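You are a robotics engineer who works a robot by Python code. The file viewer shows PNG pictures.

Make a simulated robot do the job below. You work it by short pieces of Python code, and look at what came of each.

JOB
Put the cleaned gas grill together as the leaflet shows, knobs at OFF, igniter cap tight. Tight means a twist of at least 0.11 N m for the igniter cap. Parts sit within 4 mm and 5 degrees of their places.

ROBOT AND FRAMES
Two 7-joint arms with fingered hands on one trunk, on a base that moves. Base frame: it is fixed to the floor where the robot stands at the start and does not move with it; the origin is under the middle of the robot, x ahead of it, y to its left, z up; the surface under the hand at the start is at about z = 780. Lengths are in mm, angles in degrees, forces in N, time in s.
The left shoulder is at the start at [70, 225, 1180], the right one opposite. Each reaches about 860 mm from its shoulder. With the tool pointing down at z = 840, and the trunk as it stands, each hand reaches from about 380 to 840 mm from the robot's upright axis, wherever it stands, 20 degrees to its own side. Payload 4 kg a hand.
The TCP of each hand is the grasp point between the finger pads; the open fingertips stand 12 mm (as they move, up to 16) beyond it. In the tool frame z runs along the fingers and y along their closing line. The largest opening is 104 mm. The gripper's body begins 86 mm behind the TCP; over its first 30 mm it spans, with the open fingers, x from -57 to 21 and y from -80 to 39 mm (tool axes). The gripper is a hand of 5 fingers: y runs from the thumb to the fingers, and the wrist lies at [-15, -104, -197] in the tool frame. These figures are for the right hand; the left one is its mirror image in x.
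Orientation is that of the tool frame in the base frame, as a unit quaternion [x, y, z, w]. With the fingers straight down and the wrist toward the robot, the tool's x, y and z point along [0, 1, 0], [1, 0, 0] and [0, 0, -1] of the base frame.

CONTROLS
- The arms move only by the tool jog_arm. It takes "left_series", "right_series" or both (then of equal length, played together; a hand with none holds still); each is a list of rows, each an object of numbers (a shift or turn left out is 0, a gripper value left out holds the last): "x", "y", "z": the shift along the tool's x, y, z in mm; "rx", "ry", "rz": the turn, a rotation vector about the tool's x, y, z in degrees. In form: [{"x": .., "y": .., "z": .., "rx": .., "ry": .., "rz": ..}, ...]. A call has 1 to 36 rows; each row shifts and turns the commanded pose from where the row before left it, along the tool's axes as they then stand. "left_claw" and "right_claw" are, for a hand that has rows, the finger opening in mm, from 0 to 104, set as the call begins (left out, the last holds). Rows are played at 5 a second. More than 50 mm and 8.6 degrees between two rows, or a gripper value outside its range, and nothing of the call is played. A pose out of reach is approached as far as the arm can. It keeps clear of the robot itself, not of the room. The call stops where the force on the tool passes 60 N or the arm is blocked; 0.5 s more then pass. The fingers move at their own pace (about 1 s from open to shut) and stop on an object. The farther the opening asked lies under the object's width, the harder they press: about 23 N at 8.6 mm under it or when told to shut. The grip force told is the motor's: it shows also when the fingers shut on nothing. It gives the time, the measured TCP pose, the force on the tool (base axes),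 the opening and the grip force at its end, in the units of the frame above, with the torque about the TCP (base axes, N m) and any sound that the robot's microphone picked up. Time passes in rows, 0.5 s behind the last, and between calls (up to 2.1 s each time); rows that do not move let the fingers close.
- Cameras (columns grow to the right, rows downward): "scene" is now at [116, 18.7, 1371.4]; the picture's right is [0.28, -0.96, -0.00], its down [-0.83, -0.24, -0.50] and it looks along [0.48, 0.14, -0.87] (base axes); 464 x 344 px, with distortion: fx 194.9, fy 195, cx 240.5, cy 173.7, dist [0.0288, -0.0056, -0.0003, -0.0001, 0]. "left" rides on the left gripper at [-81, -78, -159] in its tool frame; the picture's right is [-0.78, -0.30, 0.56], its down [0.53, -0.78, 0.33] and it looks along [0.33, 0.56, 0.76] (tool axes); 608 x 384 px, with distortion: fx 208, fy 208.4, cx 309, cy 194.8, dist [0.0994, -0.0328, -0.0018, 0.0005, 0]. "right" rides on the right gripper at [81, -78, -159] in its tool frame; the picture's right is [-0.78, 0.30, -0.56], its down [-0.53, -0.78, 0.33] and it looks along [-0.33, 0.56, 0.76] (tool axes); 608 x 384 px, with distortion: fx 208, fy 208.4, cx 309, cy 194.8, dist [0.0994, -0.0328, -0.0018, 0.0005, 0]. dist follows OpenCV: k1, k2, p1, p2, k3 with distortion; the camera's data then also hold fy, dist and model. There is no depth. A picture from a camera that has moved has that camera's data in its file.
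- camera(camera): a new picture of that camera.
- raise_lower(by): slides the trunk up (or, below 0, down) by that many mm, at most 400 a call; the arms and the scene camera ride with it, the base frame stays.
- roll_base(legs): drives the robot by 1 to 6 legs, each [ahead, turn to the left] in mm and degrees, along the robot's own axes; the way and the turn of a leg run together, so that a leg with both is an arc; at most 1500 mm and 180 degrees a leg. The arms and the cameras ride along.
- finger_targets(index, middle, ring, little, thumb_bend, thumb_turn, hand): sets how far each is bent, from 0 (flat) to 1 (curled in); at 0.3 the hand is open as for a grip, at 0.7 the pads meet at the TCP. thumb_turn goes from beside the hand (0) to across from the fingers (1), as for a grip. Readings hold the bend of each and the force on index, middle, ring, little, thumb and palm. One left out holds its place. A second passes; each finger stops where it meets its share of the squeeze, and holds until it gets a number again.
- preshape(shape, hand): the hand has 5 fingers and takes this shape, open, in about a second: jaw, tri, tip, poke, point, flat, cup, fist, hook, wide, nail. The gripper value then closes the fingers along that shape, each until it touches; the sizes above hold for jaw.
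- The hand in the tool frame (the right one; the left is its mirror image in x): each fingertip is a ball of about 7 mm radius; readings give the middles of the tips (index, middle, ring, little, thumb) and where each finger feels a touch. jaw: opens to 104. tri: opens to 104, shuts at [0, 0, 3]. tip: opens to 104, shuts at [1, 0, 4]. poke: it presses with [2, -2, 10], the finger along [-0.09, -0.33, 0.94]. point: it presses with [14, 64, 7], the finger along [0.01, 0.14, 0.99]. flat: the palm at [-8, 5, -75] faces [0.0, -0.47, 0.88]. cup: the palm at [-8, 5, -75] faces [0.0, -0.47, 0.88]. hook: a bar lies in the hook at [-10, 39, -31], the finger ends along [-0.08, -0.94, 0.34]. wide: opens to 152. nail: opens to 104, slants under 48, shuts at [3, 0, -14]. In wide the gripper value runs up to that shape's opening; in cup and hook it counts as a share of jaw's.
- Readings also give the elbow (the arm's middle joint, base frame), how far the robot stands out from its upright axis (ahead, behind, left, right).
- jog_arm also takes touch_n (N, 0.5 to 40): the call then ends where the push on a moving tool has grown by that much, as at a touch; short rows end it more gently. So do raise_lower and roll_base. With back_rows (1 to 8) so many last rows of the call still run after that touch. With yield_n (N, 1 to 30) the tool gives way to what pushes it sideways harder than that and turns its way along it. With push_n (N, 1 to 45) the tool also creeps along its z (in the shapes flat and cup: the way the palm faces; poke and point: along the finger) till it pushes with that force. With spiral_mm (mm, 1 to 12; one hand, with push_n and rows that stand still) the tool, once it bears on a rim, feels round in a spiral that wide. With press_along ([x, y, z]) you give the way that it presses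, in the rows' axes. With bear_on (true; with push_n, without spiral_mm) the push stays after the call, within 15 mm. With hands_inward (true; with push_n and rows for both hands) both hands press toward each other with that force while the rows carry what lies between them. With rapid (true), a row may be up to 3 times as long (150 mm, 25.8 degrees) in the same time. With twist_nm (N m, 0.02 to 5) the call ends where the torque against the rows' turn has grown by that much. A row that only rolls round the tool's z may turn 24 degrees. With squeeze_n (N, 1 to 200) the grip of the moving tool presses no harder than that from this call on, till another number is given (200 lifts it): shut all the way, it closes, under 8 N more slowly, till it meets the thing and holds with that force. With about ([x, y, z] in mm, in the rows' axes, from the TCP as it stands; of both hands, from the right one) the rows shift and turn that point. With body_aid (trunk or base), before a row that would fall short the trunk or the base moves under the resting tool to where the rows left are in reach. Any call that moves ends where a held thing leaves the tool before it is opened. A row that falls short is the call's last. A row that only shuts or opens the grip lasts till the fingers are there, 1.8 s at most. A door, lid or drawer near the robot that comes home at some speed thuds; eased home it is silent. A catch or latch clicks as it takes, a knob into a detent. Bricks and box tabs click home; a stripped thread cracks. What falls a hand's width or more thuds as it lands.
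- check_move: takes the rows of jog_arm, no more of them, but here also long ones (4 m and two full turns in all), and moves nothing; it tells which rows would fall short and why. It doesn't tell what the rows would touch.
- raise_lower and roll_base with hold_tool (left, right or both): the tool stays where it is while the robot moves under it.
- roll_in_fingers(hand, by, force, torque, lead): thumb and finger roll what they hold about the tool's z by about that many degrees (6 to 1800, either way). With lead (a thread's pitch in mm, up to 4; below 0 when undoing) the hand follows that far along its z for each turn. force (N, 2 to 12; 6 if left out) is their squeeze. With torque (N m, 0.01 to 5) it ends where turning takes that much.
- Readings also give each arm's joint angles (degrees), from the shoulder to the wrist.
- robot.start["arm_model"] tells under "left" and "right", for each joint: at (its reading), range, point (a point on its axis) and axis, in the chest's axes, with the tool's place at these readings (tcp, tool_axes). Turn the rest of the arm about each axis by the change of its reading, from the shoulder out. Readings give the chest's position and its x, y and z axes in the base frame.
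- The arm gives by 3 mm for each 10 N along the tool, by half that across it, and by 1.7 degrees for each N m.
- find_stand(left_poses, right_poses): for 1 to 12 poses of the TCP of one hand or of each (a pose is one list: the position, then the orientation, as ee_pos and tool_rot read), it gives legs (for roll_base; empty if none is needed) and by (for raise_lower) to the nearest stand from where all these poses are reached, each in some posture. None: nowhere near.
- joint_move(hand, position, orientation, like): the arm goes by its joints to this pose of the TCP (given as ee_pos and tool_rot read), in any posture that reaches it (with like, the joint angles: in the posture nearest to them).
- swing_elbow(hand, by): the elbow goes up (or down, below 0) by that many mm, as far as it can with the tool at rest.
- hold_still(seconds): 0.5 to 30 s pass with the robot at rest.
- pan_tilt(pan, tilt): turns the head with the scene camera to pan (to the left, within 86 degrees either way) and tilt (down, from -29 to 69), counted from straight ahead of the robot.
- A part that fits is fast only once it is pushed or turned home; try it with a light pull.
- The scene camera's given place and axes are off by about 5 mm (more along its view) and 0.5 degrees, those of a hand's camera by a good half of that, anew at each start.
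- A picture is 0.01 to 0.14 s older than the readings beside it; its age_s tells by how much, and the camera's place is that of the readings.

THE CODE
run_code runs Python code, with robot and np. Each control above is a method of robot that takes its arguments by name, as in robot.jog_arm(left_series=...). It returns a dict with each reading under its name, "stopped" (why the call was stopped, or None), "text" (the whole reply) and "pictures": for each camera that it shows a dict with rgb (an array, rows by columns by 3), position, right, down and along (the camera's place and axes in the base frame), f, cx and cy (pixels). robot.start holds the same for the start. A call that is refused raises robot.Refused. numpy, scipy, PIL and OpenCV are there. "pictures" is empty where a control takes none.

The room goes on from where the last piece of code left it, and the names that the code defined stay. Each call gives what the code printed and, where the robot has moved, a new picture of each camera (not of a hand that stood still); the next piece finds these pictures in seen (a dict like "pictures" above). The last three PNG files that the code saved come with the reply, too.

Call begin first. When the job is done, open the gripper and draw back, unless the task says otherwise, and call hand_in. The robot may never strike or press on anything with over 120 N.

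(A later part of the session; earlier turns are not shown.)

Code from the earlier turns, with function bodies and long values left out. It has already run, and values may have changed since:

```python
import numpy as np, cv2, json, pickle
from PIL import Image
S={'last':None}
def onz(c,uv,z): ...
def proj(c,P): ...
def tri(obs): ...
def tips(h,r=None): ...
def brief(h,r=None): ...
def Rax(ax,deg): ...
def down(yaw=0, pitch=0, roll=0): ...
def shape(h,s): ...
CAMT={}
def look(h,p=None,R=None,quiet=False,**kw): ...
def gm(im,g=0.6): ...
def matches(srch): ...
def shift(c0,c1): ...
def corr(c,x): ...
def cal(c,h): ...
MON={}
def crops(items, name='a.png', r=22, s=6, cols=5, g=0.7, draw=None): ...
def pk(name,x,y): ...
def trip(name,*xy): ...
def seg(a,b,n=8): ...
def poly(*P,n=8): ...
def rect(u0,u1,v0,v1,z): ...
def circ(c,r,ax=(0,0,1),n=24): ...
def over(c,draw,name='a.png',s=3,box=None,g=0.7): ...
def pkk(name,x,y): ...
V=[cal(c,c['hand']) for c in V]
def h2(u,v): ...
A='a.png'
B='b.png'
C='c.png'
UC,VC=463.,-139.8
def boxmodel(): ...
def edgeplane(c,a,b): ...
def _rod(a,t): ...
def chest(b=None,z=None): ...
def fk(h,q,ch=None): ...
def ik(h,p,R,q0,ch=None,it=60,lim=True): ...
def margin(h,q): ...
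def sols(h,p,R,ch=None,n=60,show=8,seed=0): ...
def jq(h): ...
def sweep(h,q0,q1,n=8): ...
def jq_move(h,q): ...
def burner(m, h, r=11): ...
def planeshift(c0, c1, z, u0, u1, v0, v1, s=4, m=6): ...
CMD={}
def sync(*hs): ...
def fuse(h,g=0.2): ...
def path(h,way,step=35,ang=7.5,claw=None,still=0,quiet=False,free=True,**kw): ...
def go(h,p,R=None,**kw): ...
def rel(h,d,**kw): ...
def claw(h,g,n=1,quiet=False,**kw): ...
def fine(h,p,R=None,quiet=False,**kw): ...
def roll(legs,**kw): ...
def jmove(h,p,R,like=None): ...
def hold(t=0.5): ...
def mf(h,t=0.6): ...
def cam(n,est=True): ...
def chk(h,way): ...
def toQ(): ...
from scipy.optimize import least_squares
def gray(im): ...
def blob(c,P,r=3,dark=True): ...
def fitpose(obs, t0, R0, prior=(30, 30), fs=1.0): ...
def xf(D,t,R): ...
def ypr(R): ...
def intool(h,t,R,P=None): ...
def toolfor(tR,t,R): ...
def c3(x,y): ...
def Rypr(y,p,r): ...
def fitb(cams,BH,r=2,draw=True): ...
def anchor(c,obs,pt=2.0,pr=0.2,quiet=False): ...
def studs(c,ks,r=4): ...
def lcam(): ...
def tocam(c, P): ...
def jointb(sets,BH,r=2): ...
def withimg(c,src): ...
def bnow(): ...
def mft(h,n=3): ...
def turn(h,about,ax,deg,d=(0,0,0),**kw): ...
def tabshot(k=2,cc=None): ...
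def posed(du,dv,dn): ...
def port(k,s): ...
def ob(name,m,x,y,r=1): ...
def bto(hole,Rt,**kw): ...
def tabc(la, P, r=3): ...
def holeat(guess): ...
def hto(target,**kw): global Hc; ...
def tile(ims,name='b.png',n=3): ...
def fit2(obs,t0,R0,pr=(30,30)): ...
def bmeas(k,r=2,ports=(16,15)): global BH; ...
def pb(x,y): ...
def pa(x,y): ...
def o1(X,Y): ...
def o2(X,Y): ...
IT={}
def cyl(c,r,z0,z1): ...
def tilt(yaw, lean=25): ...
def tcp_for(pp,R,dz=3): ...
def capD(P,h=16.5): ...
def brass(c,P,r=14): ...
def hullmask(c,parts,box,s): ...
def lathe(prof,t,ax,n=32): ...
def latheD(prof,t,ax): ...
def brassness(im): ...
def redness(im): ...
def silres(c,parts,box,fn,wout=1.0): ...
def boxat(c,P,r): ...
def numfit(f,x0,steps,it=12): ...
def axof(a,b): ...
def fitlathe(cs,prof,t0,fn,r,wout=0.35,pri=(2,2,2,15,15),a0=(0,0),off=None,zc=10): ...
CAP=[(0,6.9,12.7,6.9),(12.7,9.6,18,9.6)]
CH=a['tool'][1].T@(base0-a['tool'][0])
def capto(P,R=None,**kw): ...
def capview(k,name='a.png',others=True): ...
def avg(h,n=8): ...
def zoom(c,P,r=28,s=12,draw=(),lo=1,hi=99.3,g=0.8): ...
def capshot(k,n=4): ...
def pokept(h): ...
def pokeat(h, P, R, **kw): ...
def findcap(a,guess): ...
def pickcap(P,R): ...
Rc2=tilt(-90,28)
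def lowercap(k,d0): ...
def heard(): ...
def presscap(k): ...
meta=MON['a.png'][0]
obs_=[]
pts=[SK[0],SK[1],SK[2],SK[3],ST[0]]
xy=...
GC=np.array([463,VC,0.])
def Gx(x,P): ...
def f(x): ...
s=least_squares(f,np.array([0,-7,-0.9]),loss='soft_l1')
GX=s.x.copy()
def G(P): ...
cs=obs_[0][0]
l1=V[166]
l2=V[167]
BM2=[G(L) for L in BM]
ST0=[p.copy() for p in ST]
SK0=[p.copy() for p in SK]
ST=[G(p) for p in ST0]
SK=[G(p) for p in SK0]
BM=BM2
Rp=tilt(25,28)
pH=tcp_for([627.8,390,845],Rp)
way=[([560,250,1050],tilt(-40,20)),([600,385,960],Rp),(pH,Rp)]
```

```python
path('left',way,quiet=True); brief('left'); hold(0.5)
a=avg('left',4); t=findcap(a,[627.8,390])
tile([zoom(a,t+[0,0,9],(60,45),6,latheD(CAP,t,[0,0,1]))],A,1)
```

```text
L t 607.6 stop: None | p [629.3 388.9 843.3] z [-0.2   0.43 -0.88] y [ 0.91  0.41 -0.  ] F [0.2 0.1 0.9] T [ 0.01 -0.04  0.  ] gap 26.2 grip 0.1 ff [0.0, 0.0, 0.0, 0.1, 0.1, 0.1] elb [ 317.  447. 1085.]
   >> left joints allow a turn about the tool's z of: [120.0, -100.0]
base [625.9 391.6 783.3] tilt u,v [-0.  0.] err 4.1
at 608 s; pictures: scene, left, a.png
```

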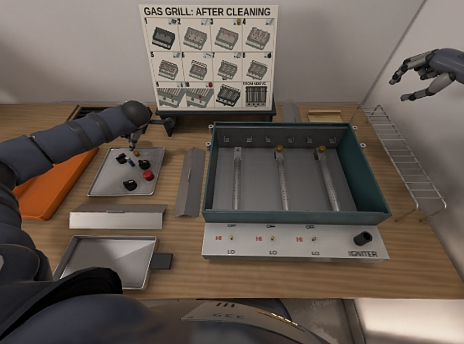

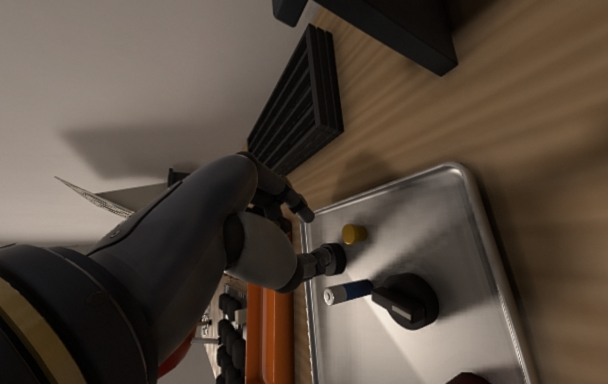

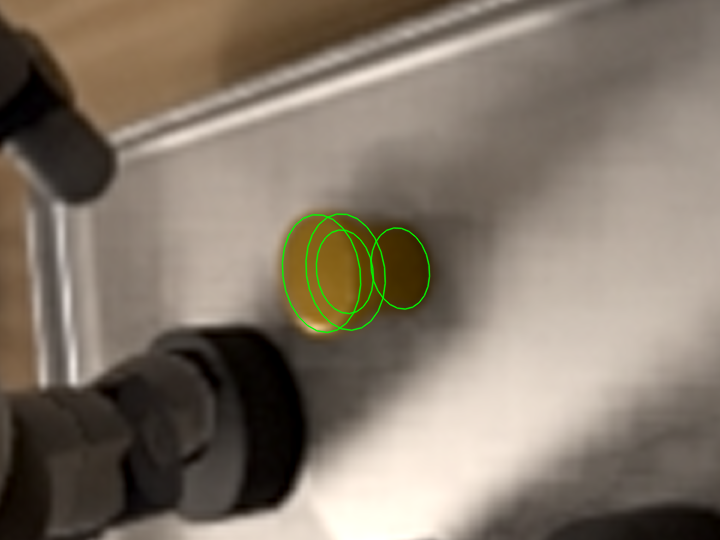

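```python
ok=pickcap(t[:2],Rp); print(ok)
a=avg('left',4); p,R=CMD['left']; Pc=p+R@CH
tile([zoom(a,Pc+[0,0,9],(60,45),6,latheD(CAP,Pc,[0,0,1]))],A,1)
```

```text
L t 611.8 stop: None | p [626.6 390.2 799.9] z [-0.2   0.42 -0.88] y [ 0.91  0.42 -0.  ] F [ 0.2 -0.5  0.6] T [ 0.02 -0.02 -0.02] gap 26.2 grip 0.0 ff [0.0, 0.0, 0.0, 0.0, 0.0, 0.1] elb [ 319.  438. 1068.]
   >> left joints allow a turn about the tool's z of: [120.0, -90.0]
L t 613.9 stop: None | p [626.7 389.9 799.7] z [-0.2   0.42 -0.88] y [ 0.91  0.42 -0.  ] F [-0.6 -0.8 -0.1] T [0.   0.   0.01] gap 16.1 grip 7.7 ff [6.5, 0.1, 0.0, 0.0, 6.0, 0.1] elb [ 319.  438. 1068.]
   >> left_mean force: [0.07, -0.06, 0.2] | left_touch: [[-0.5, 11.7, 0.2], -, -, -, [-0.4, -7.6, -1.4]] | right_mean force: [0.06, -0.11, -0.12] | left joints allow a turn about the tool's z of: [120.0, -90.0]
L t 615.1 stop: None | p [627.4 391.4 828.1] z [-0.2   0.42 -0.88] y [ 0.91  0.42 -0.  ] F [ 0.4 -1.2 -0.5] T [ 0.04  0.01 -0.02] gap 16.1 grip 8.1 ff [6.3, 0.0, 0.1, 0.1, 5.9, 0.0] elb [ 312.  446. 1077.]
   >> left_touch: [[0.4, 10.7, 0.0], -, -, -, [-0.3, -8.2, -2.1]] | left joints allow a turn about the tool's z of: [120.0, -100.0]
True
at 615 s; pictures: scene, left, a.png
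```

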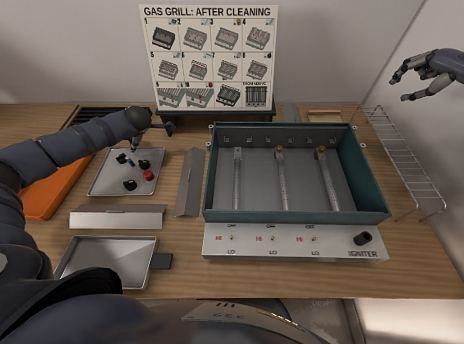

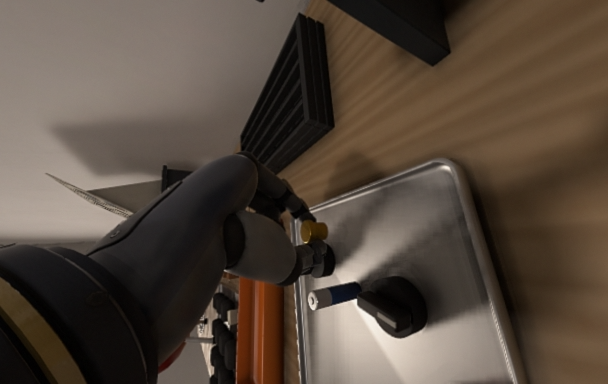

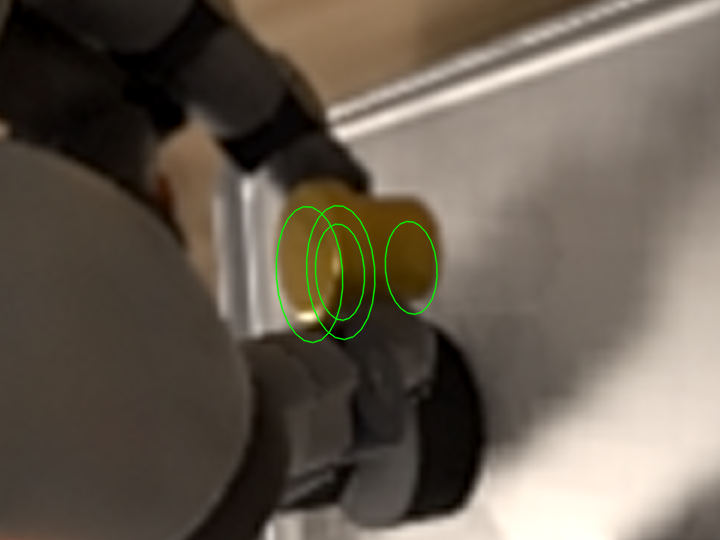

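```python
rel('left',[0,0,120],quiet=True)
path('left',[([560,250,1050],tilt(-40,28)),([560,0,1030],Rc2)],quiet=True); brief('left'); hold(0.5)
a=avg('left',6); p,R=a['tool']; Pc=p+R@(CH+[0,2.8,0])
t,ax=fitlathe([a],CAP,Pc,brassness,[20],pri=(1.5,1.5,1.5,6,6))
print('CH new',R.T@(t-p), 'ax',ax)
tile([zoom(a,Pc+[0,0,9],(40,30),8,latheD(CAP,t,ax))],A,1)
```

```text
L t 620.5 stop: None | p [ 557.8    0.2 1028. ] z [ 0.47 -0.   -0.88] y [-0.01 -1.   -0.  ] F [-0.1 -0.6 -0.3] T [ 0.03 -0.01  0.01] gap 15.1 grip 7.7 ff [6.1, 0.0, 0.1, 0.0, 5.6, 0.0] elb [ 384.  384. 1118.]
   >> left_touch: [[-0.6, 11.4, 0.7], -, -, -, [0.5, -8.2, -2.2]] | left joints allow a turn about the tool's z of: [180.0, -100.0]
base [ 557.1   -1.  1016.6] tilt u,v [ 1.4 -2.8] err 4.6
CH new [-7.39  1.21 10.16] ax [ 0.03 -0.05  1.  ]
at 621 s; pictures: scene, left, a.png
```

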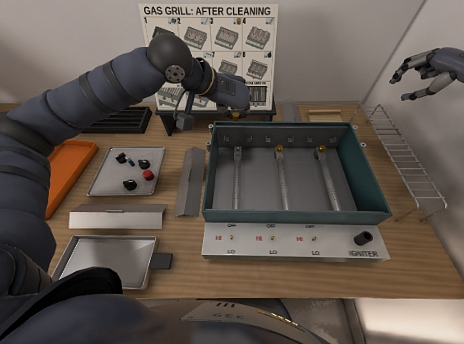

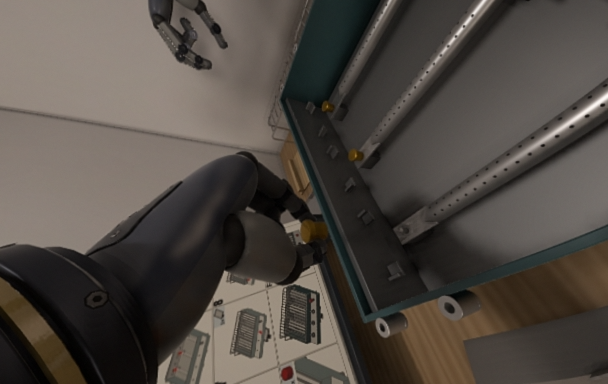

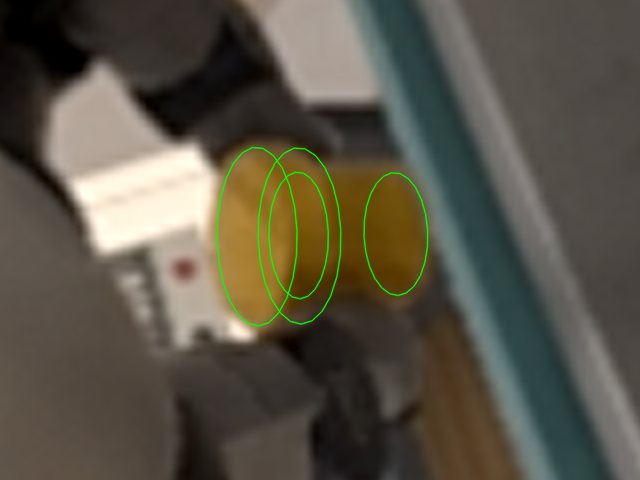

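```python
CH=np.array([-6.7,1.3,10.5])
capto([ST[0][0],ST[0][1],960],quiet=True,step=25)
r=capto([ST[0][0],ST[0][1],915],step=10,touch_n=2.5,quiet=True); hold(0.5)
a1=avg('left',6); z1=zoom(a1,ST[0]+[0,0,12],(40,30),8,[[ST[0]],circ(ST[0],2.5),circ(ST[0]-[0,0,11],2.5)])
r=capto([ST[0][0],ST[0][1],891],step=6,touch_n=2.5); hold(0.5)
a2=avg('left',6); p,R=a2['tool']
tile([z1,zoom(a2,ST[0]+[0,0,6],(40,30),8,[[ST[0]],circ(ST[0],2.5),circ(ST[0]-[0,0,11],2.5)]+latheD(CAP,p+R@CH,[0,0,1])),zoom(a1,ST[0]+[0,0,12],(40,30),8),zoom(a2,ST[0]+[0,0,6],(40,30),8)],A,2)
```

```text
L t 626.3 stop: None | p [575.2  -2.8 902.8] z [ 0.47  0.   -0.88] y [-0.01 -1.   -0.  ] F [ 0.3 -0.8 -0.8] T [0.03 0.02 0.01] gap 13.6 grip 7.8 ff [6.4, 0.0, 0.1, 0.0, 5.7, 0.1] elb [ 364.  381. 1066.]
   >> left_touch: [[-1.3, 8.9, 0.0], -, -, -, [-0.4, -9.2, -1.3]] | left joints allow a turn about the tool's z of: [190.0, -160.0]
at 627 s; pictures: scene, left, a.png
```

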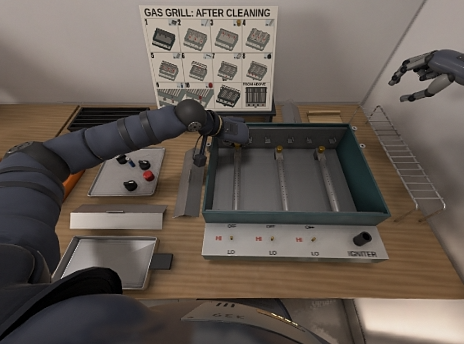

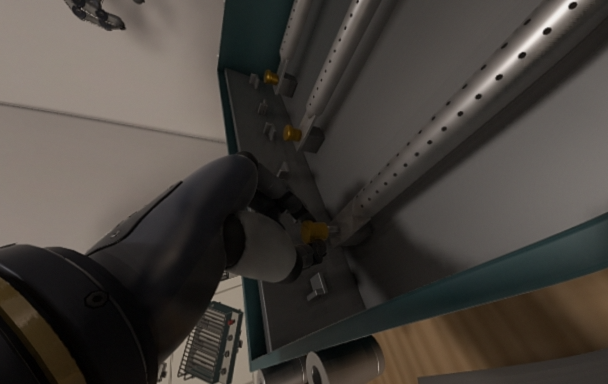

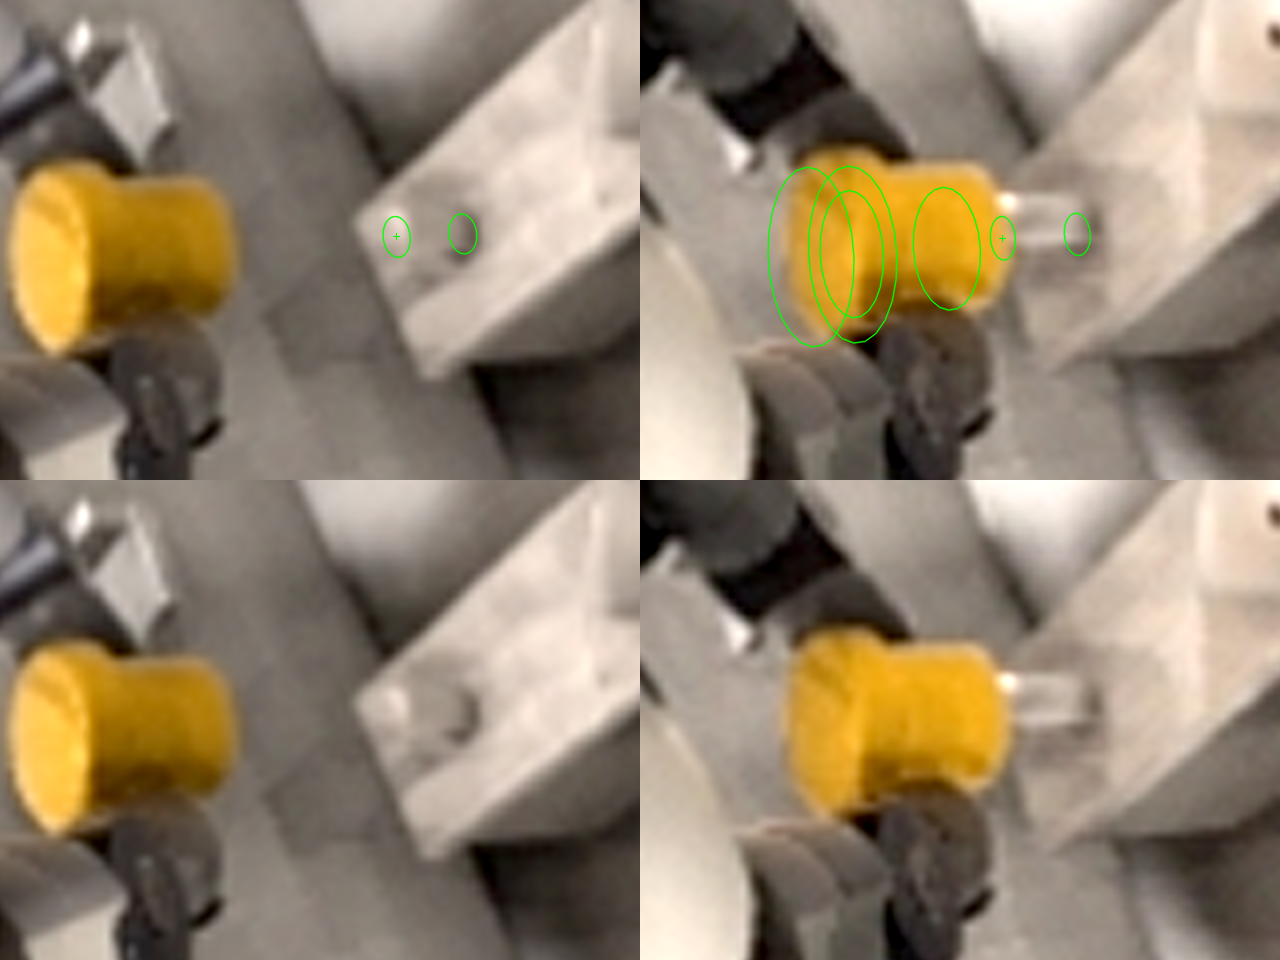

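```python
F=lowercap(0,[-0.3,-0.4]); brief('left')
```

```text
F [-0.1   0.01  0.03] T [ 0.01 -0.01 -0.02] p [573.5  -4.4 899.3] cmd [573.8  -4.  900.3]
  F [ 0.08 -0.24 -0.1 ] T [-0.01  0.    0.  ] p [572.3  -4.  898.1] cmd [573.8  -4.  898.3]
  F [ 0.04 -0.27  0.46] T [0.01 0.02 0.03] p [573.5  -5.7 896.1] cmd [573.8  -4.  896.3]
  F [ 0.46 -0.05  2.5 ] T [-0.04  0.01 -0.01] p [573.4  -4.7 894.7] cmd [573.8  -4.  894.3]
  F [-0.15  0.45  3.8 ] T [-0.03 -0.04  0.01] p [573.6  -4.9 894.6] cmd [573.8  -4.  892.3]
L t 632.6 stop: None | p [573.6  -4.9 894.6] z [ 0.47 -0.   -0.88] y [-0.01 -1.   -0.  ] F [-0.1  0.8  4.6] T [-0.03 -0.03  0.01] gap 15.1 grip 7.6 ff [5.9, 0.0, 0.1, 0.0, 6.5, 0.0] elb [ 364.  382. 1061.]
   >> left_mean force: [-0.25, 0.4, 3.8] | left_touch: [[-3.0, 8.3, 1.0], -, -, -, [-1.9, -6.9, -0.6]] | right_mean force: [-0.13, 0.29, 0.18]
at 633 s; pictures: scene, left, b.png
```

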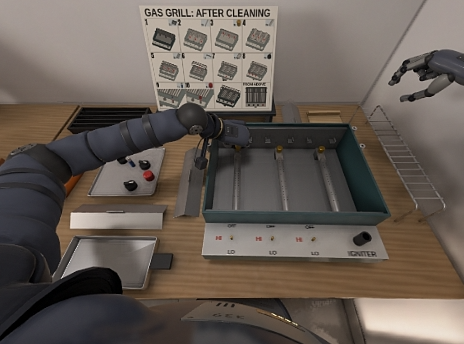

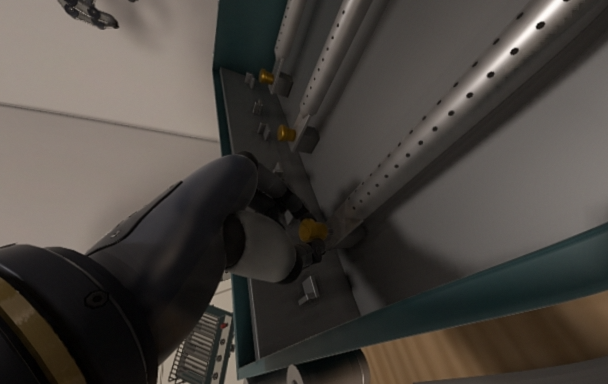

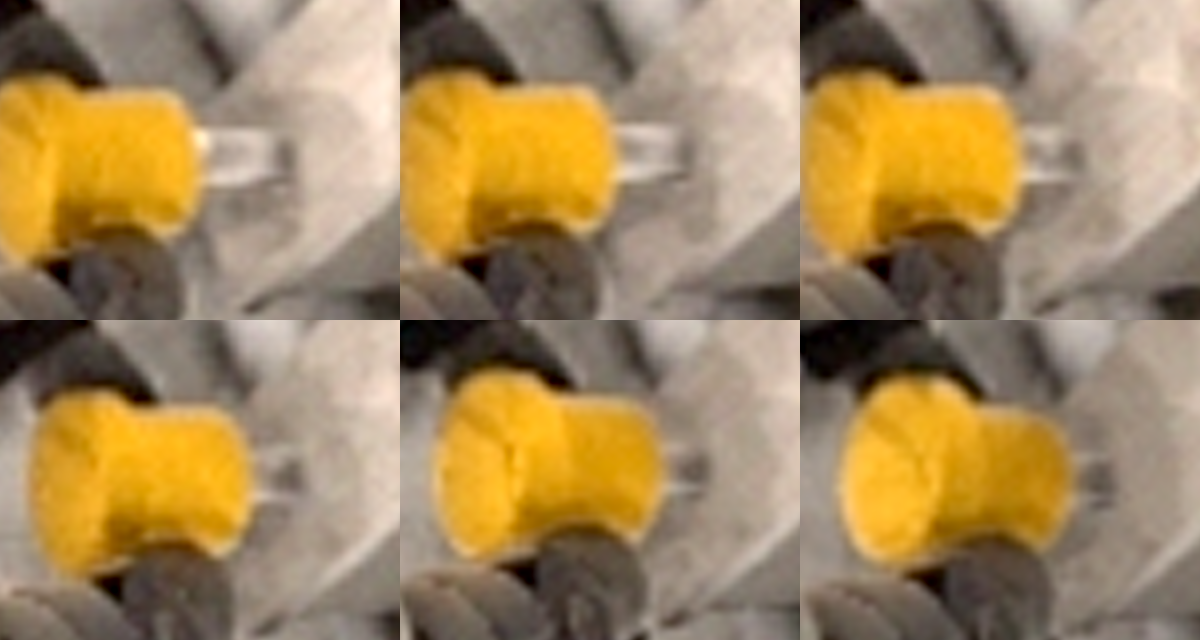

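```python
a=avg('left',6); p,R=a['tool']; Pc=p+R@CH
t,ax=fitlathe([a],CAP,Pc,brassness,[20],pri=(1.5,1.5,1.5,25,25),a0=(-10,0))
print(ax, 'pivot', t+ax*12.5,'tcp',p)
tile([zoom(a,Pc+[0,0,5],(40,30),8,latheD(CAP,t,ax)+[[ST[0]],circ(ST[0],2.5),circ(ST[0]-[0,0,11],2.5)]),zoom(a,Pc+[0,0,5],(40,30),8)],A,2)
```

```text
base [571.4  -3.9 880.7] tilt u,v [-8.4 -4.3] err 3.9
[-0.15 -0.07  0.99] pivot [569.63  -4.83 893.03] tcp [573.72  -4.35 893.22]
at 633 s; pictures: a.png
```

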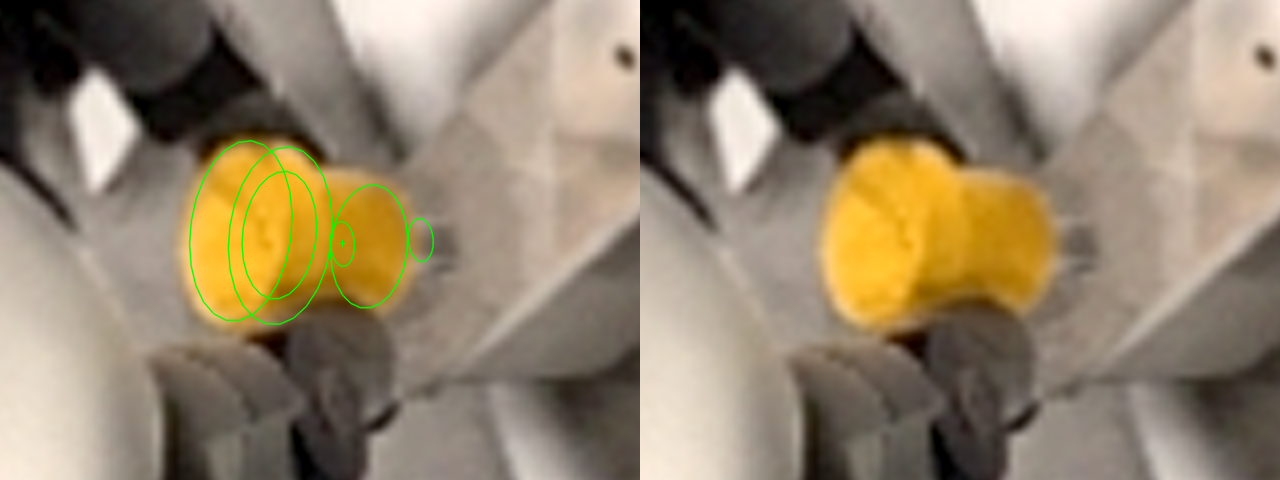

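```python
ims=[]
rel('left',[0.5,0,1.0],quiet=True,free=False); mft('left',1); ims.append(capshot(0,3))
for i in range(3):
    rel('left',[1,0,0],quiet=True,free=False); mft('left',1); ims.append(capshot(0,3))
a=avg('left',6); p,R=a['tool']; Pc=p+R@CH
t,ax=fitlathe([a],CAP,Pc,brassness,[20],pri=(1.5,1.5,1.5,25,25),a0=(-5,0))
tile(ims,A,2); brief('left')
```

```text
F [0.19 0.4  4.27] T [-0.01 -0.01 -0.02] p [573.6  -4.9 894.6] cmd [574.3  -4.  893.3]
  F [0.08 0.69 3.06] T [-0.02 -0.01  0.  ] p [574.3  -4.7 894.8] cmd [575.3  -4.  893.3]
  F [ 0.76 -0.45  0.11] T [-0.01  0.01  0.01] p [576.6  -4.5 891.5] cmd [576.3  -4.  893.3]
  F [-0.11 -0.52 -0.61] T [0.01 0.04 0.  ] p [576.1  -6.2 891.7] cmd [577.3  -4.  893.3]
base [573.5  -5.1 880.7] tilt u,v [-5.5 -2. ] err 4.4
L t 636.6 stop: None | p [576.1  -6.2 891.7] z [ 0.47 -0.   -0.88] y [-0.01 -1.   -0.  ] F [-0.3 -0.9 -0.4] T [0.01 0.04 0.  ] gap 13.1 grip 3.7 ff [2.5, 0.1, 0.0, 0.0, 2.5, 0.0] elb [ 364.  380. 1061.]
   >> left_mean force: [0.01, -0.53, -0.61] | left_touch: [[-1.8, 10.3, -0.5], -, -, -, [-2.5, -7.4, -1.7]] | right_mean force: [0.02, 0.1, 0.26]
at 637 s; pictures: scene, left, a.png
```

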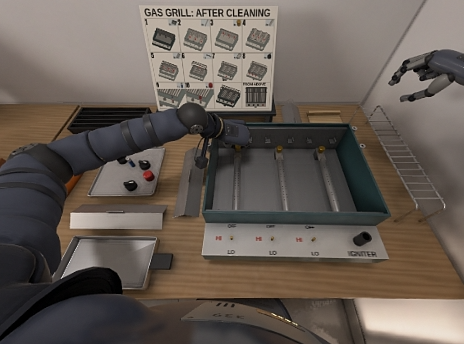

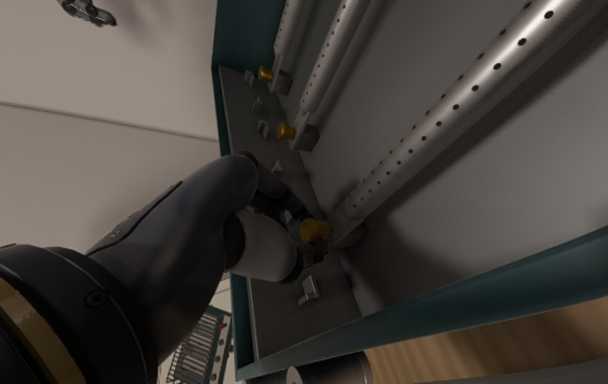

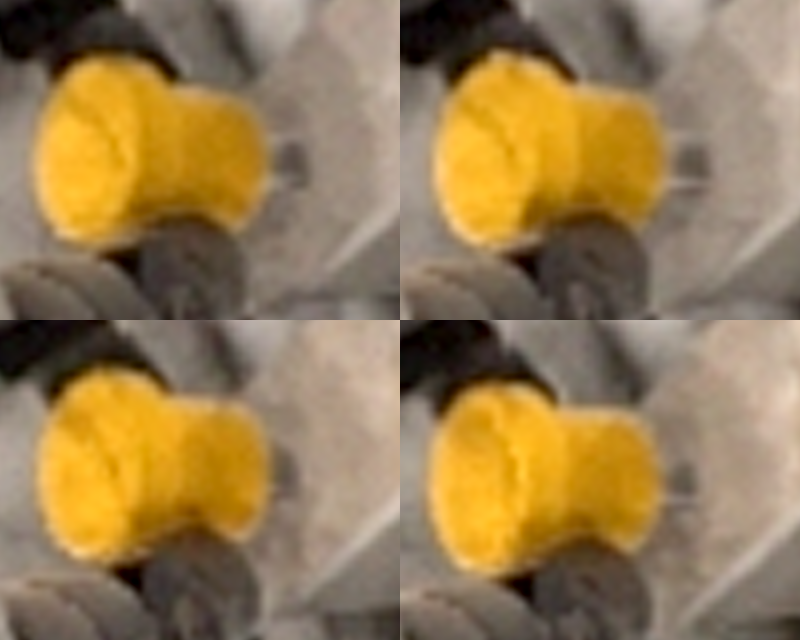

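```python
ims=[]
rel('left',[1,0,-1],quiet=True,free=False); mft('left',1); ims.append(capshot(0,3))
for i in range(3):
    rel('left',[0,0,-1.3],quiet=True,free=False); h_=heard(); F,T=mft('left',1); ims.append(capshot(0,3)); print(h_,heard())
    if F[2]>2: break
a=avg('left',6); p,R=a['tool']; Pc=p+R@CH
t,ax=fitlathe([a],CAP,Pc,brassness,[20],pri=(1.5,1.5,1.5,25,25),a0=(-5,0))
tile(ims,A,2); brief('left')
```

```text
F [ 0.34 -0.29 -0.2 ] T [ 0.04  0.03 -0.03] p [576.8  -5.7 890.9] cmd [578.3  -4.  892.3]
  F [ 0.41 -0.32  0.14] T [ 0.02  0.01 -0.02] p [578.8  -4.7 889.6] cmd [578.3  -4.  891. ]
[] []
  F [ 0.5  -0.14 -0.07] T [-0.   -0.01 -0.01] p [576.9  -5.3 889. ] cmd [578.3  -4.  889.7]
[] []
  F [-0.1  -0.24 -0.34] T [ 0.01 -0.01  0.01] p [577.1  -5.4 888.7] cmd [578.3  -4.  888.4]
[] []
base [575.4  -4.9 875.1] tilt u,v [-1.1 -2.6] err 2.7
L t 640.6 stop: None | p [577.1  -5.4 888.7] z [ 0.47 -0.   -0.88] y [-0.01 -1.   -0.  ] F [-0.2 -0.9 -1.1] T [ 0.01 -0.01  0.01] gap 11.9 grip 3.3 ff [2.9, 0.0, 0.0, 0.1, 2.6, 0.0] elb [ 362.  379. 1063.]
   >> left_mean force: [-0.04, -0.26, -0.34] | left_touch: [[-2.1, 10.2, -0.6], -, -, -, [-0.9, -7.3, -1.9]] | right_mean force: [0.49, 0.36, -0.06]
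at 641 s; pictures: scene, left, a.png
```

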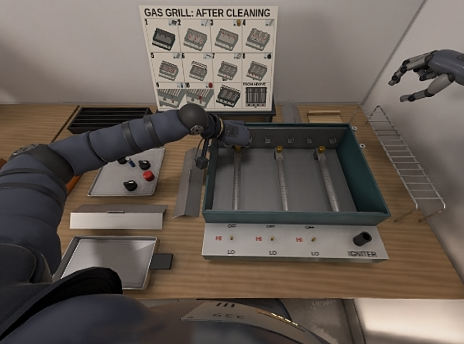

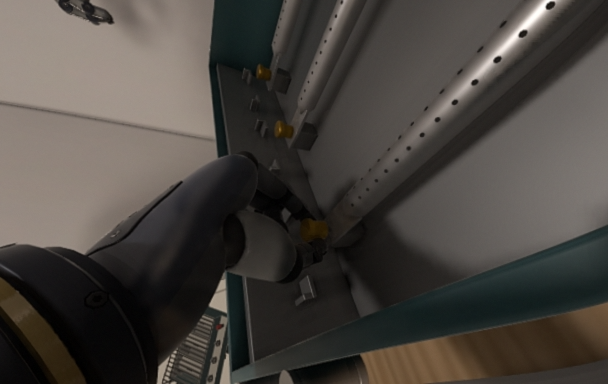

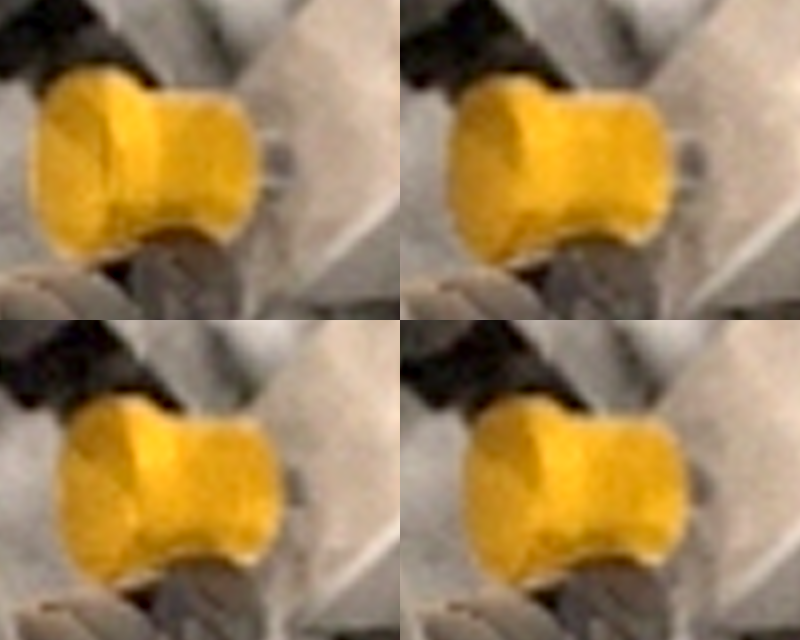

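```python
for i in range(2):
    rel('left',[0,0,-1.2],quiet=True,free=False); h_=heard(); F,T=mft('left',1); print(h_,heard())
    if F[2]>1.5: break
pcap=CMD['left'][0].copy()
claw('left',26,4,quiet=True); print(heard())
rel('left',[0,0,35],step=8,quiet=True); hold(0.5); a=avg('left',6)
t,ax=fitlathe([a],CAP,[ST[0][0]+1,ST[0][1],873],brassness,[17],pri=(1.5,1.5,3,5,5))
tile([zoom(a,ST[0],(30,24),10,latheD(CAP,[ST[0][0],ST[0][1],872],[0,0,1]))],A,1)
rel('left',[-20,-10,100],step=25,quiet=True); shape('left','poke'); brief('left'); print(S['last']['left_fingertips'])
```

```text
F [ 0.13 -1.1  -0.09] T [0.01 0.03 0.04] p [577.3  -4.1 887.8] cmd [578.3  -4.  887.2]
[] []
  F [ 0.23 -0.59 -0.34] T [-0.    0.04 -0.02] p [577.   -4.4 885.9] cmd [578.3  -4.  886. ]
[] []
[]
base [572.4  -5.6 871.7] tilt u,v [ 0.8 -0.4] err 1.1
L t 649.2 stop: None | p [ 554.3  -15.2 1018.9] z [ 0.47 -0.   -0.88] y [-0.01 -1.   -0.  ] F [-0.1 -0.2 -1.1] T [-0.02  0.03  0.01] gap 0.3 grip 0.0 ff [0.0, 0.1, 0.0, 0.0, 0.0, 0.1] elb [ 386.  376. 1110.]
[[-1.0, 5.9, 5.1], [8.8, -3.3, -43.5], [25.2, -7.1, -50.0], [38.8, -9.4, -56.7], [-9.9, 0.4, -39.2]]
at 649 s; pictures: scene, left, a.png
```

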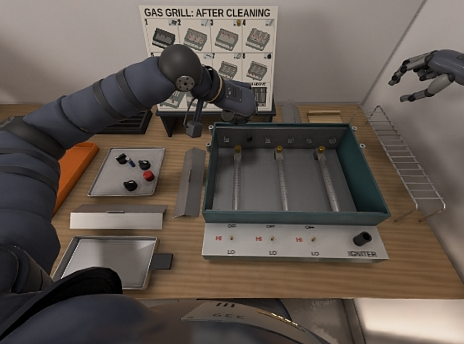

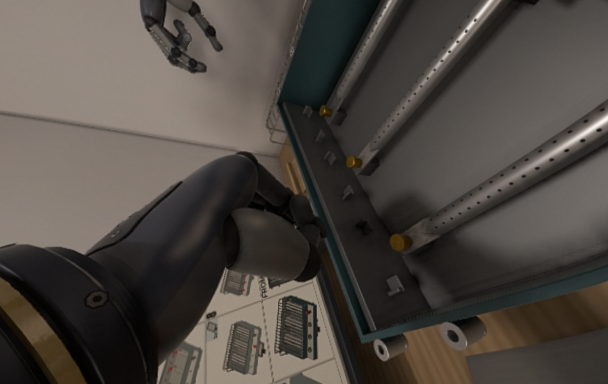

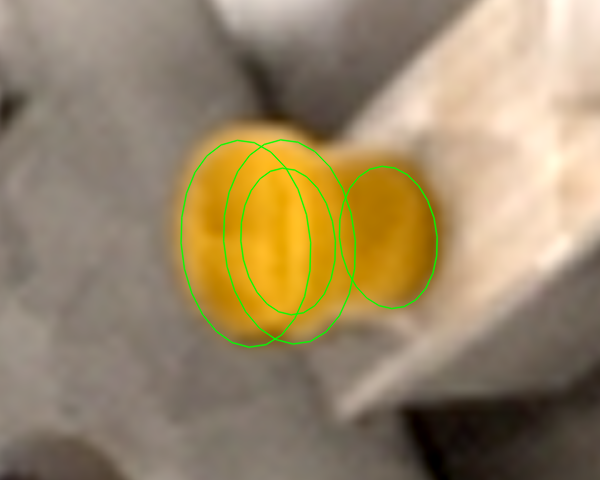

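```python
cu,cv_=573.5,-5.5
pokeat('left',[cu,cv_,930],Rc2,step=20,quiet=True)
pokeat('left',[cu,cv_,900],Rc2,step=10,touch_n=3,quiet=True)
r=pokeat('left',[cu,cv_,884],Rc2,step=3,touch_n=2.5); print(tips('left')[0],heard())
for i in range(6):
    rel('left',[0,0,-1.2],quiet=True,free=False); h_=heard(); F,T=mft('left',1); print(tips('left')[0].round(1),h_,heard())
    if F[2]>9: break
rel('left',[0,0,28],step=10,quiet=True)
tile([zoom(avg('left',4),ST[0],(30,24),10,latheD(CAP,[ST[0][0],ST[0][1],872],[0,0,1]))],A,1)
rel('left',[-20,-20,100],step=25,quiet=True)
```

```text
L t 653.8 stop: stopped in row 6 (left hand): the force on the tool changed by as much as was asked; the commanded pose now lies on the row's line, as far along as the tool got | p [576.4  -3.5 904.1] z [ 0.47  0.   -0.88] y [ 0. -1.  0.] F [0.3 0.8 1.2] T [ 0.01 -0.02  0.01] gap 0.3 grip 0.1 ff [1.6, 0.0, 0.0, 0.0, 0.1, 0.0] elb [ 364.  382. 1062.]
   >> left_touch: [[-5.1, 2.4, 11.3], -, -, -, -] | left joints allow a turn about the tool's z of: [190.0, -160.0] | heard: snap | stopped in row 6 (left hand): the force on the tool changed by as much as was asked; the commanded pose now lies on the row's line, as far along as the tool got
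[575.27  -2.87 900.22] ['heard: snap']
  F [0.9  0.63 3.32] T [-0.01 -0.02  0.01] p [574.7  -4.3 904. ] cmd [576.4  -3.5 902.9]
[574.2  -4.  900.6] [] []
  F [-0.02  0.94  4.35] T [-0.04 -0.02 -0.01] p [575.8  -3.2 903.1] cmd [576.4  -3.5 901.7]
[575.8  -3.6 899.9] [] []
  F [ 0.48 -2.3   5.36] T [-0.05 -0.02  0.02] p [577.4  -6.2 901.7] cmd [576.4  -3.5 900.5]
[575.   -1.8 899.6] [] []
  F [-0.15  0.87  0.97] T [0.01 0.01 0.  ] p [575.   -3.7 897.8] cmd [576.4  -3.5 899.3]
[570.3   6.1 897.5] [] []
  F [-3.36  8.33  5.67] T [ 0.11  0.05 -0.02] p [574.5   0.1 898.6] cmd [576.4  -3.5 898.1]
[571.5   6.7 897.1] [] []
  F [-4.55 12.82  8.11] T [ 0.09  0.1  -0.05] p [573.6   1.1 899.7] cmd [576.4  -3.5 896.9]
[571.7   7.  897.8] [] []
at 663 s; pictures: scene, left, a.png
```

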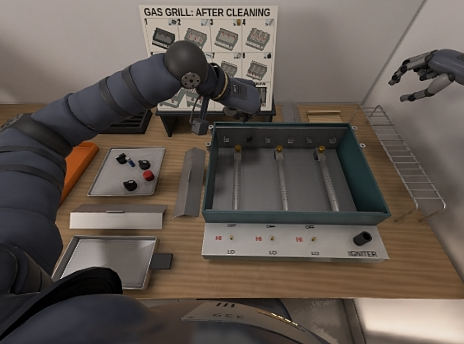

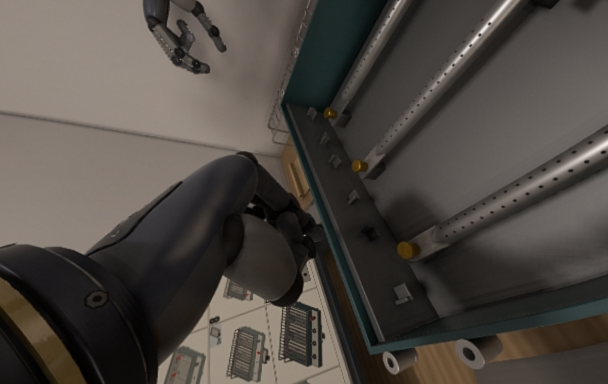

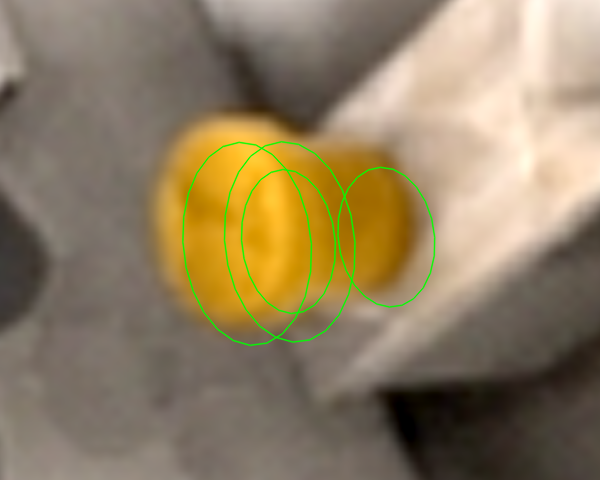

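```python
shape('left','tip'); claw('left',40,1,quiet=True)
t1=look('left',[560,150,1000],down(-90,0)); 
t2=look('left',[520,230,900],down(-90,0));
t3=look('left',[500,400,900],down(-90,0));
Image.fromarray(gm(t1,0.7)).resize((1216,768),Image.BICUBIC).save(A)
Image.fromarray(gm(t2,0.7)).resize((1216,768),Image.BICUBIC).save(B)
Image.fromarray(gm(t3,0.7)).resize((1216,768),Image.BICUBIC).save(C)
```

```text
view 168 left [ 561.5  148.  1000.3] elbow [ 338.  440. 1122.]
view 169 left [520.  228.9 898.3] elbow [ 264.  491. 1116.]
view 170 left [500.3 399.7 898.4] elbow [ 214.  519. 1163.]
at 672 s; pictures: scene, left, a.png, b.png, c.png
```

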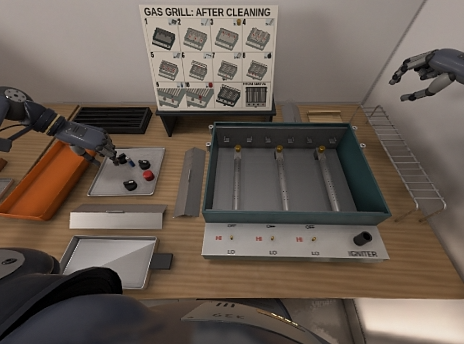

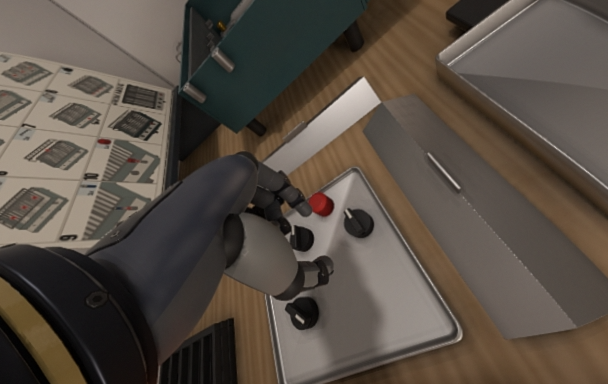

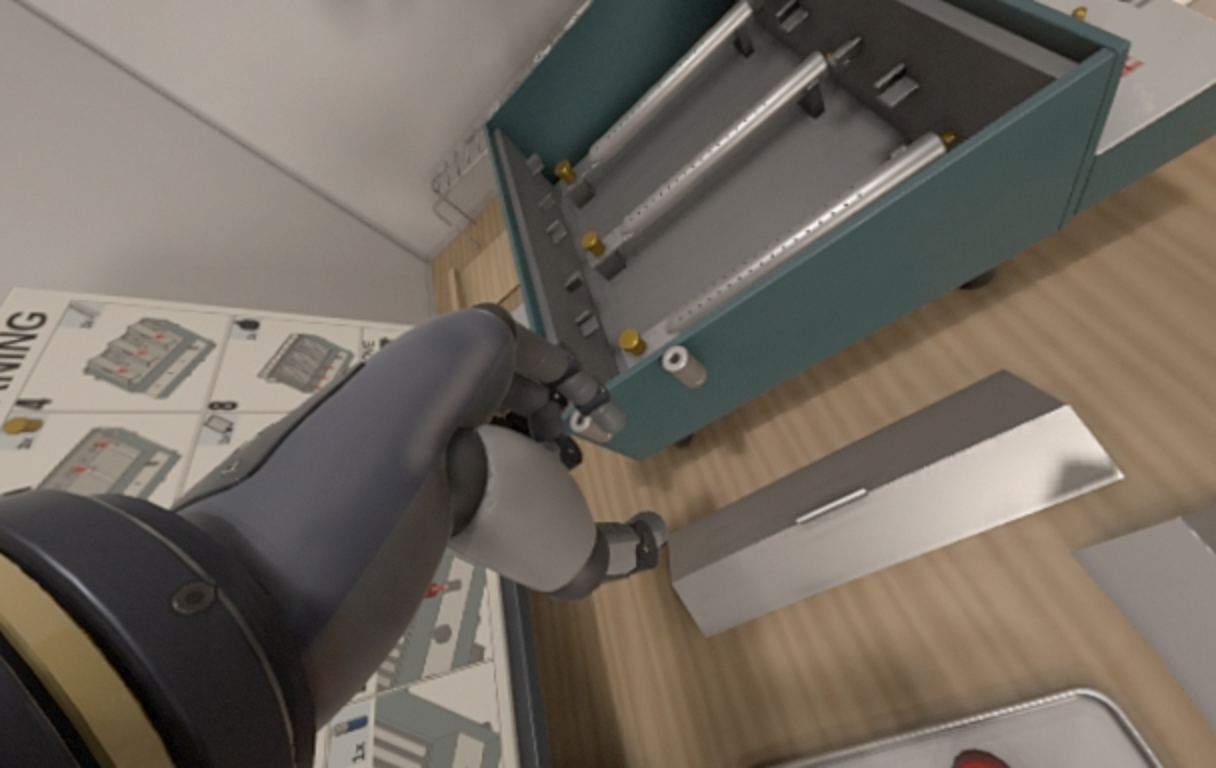

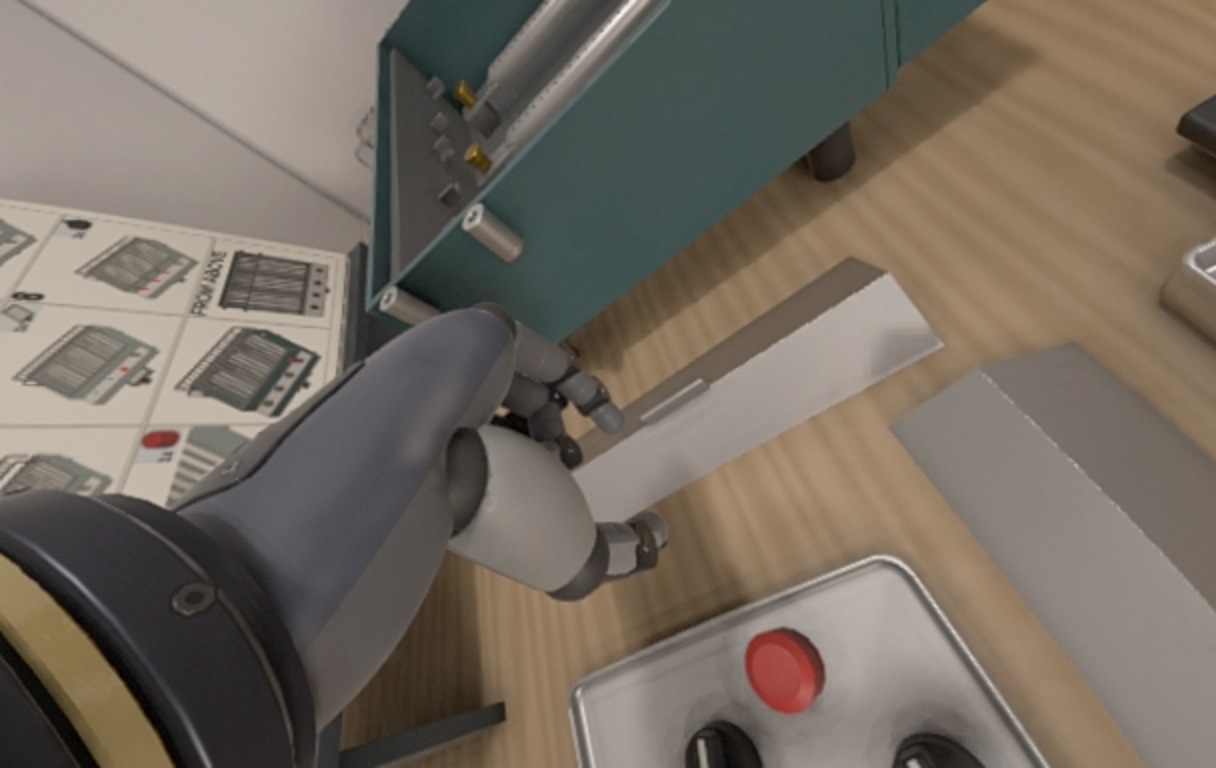

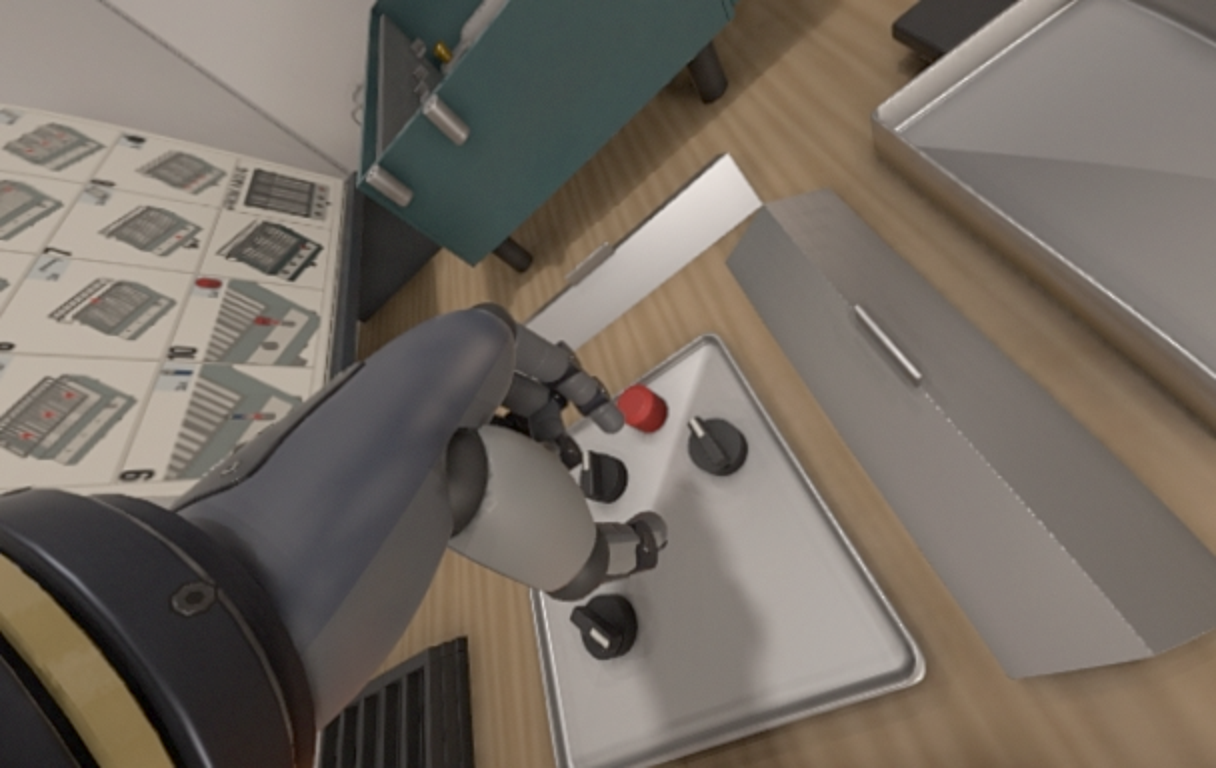

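```python
h2=lambda x,y:((x-.5)/2,(y-.5)/2)
def T_(name,*o):
    P,e=tri([(c,h2(*q)) for c,q in o]); print(name,P.round(1),e); return P
T_('T1 ridge f',(t1,(1068,405)),(t2,(888,273)),(t3,(727,154)))
T_('T1 fl',(t1,(1124,476)),(t2,(943,345)))
T_('T1 fr',(t1,(1002,369)),(t2,(852,257)))
T_('T1 tab b',(t1,(797,520)),(t2,(641,417)),(t3,(567,278)))
T_('T1 tab f',(t1,(866,489)),(t2,(702,380)),(t3,(608,243)))
for q in [(1124,476),(1002,369),(706,636)]: print(onz(t1,h2(*q),780.5).round(1))
T_('T2 ridge r',(t1,(1181,517)),(t2,(980,369)),(t3,(763,206)))
T_('T2 br',(t1,(1074,551)),(t2,(891,428)),(t3,(727,263)))
T_('T2 fr',(t2,(1073,342)),(t3,(832,189)))
print(onz(t3,h2(1009,678),780.5).round(1))
for z in (805,808,811): print(onz(t3,h2(1152,655),z).round(1),onz(t1,h2(672,583),z).round(1))
crops([(t1,h2(831,505)),(t2,h2(672,400)),(t3,h2(588,262)),(t3,h2(888,345))],A,r=28,s=10,cols=2,draw=[])
```

```text
T1 ridge f [370.  164.4 808.1] [0.2, 0.3, 0.1]
T1 fl [369.  205.3 781.7] [0.2, 0.1]
T1 fr [368.7 120.9 775.7] [0.6, 0.6]
T1 tab b [533.1 165.6 820. ] [0.2, 0.2, 0.1]
T1 tab f [484.4 165.4 819.3] [0.2, 0.4, 0.1]
[368.8 205.2 780.5]
[370.8 122.4 780.5]
[648.7 208.1 780.5]
T2 ridge r [373.  232.3 807.2] [0.6, 1.4, 1.1]
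T2 br [413.2 231.5 779.9] [0.8, 1.0, 0.3]
T2 fr [329.8 231.7 776.9] [0.2, 0.1]
[420.2 510.6 780.5]
[378.5 511.8 805. ] [650.2 167.3 805. ]
[379.  511.3 808. ] [648.8 167.9 808. ]
[379.5 510.8 811. ] [647.3 168.4 811. ]
at 672 s; pictures: a.png
```

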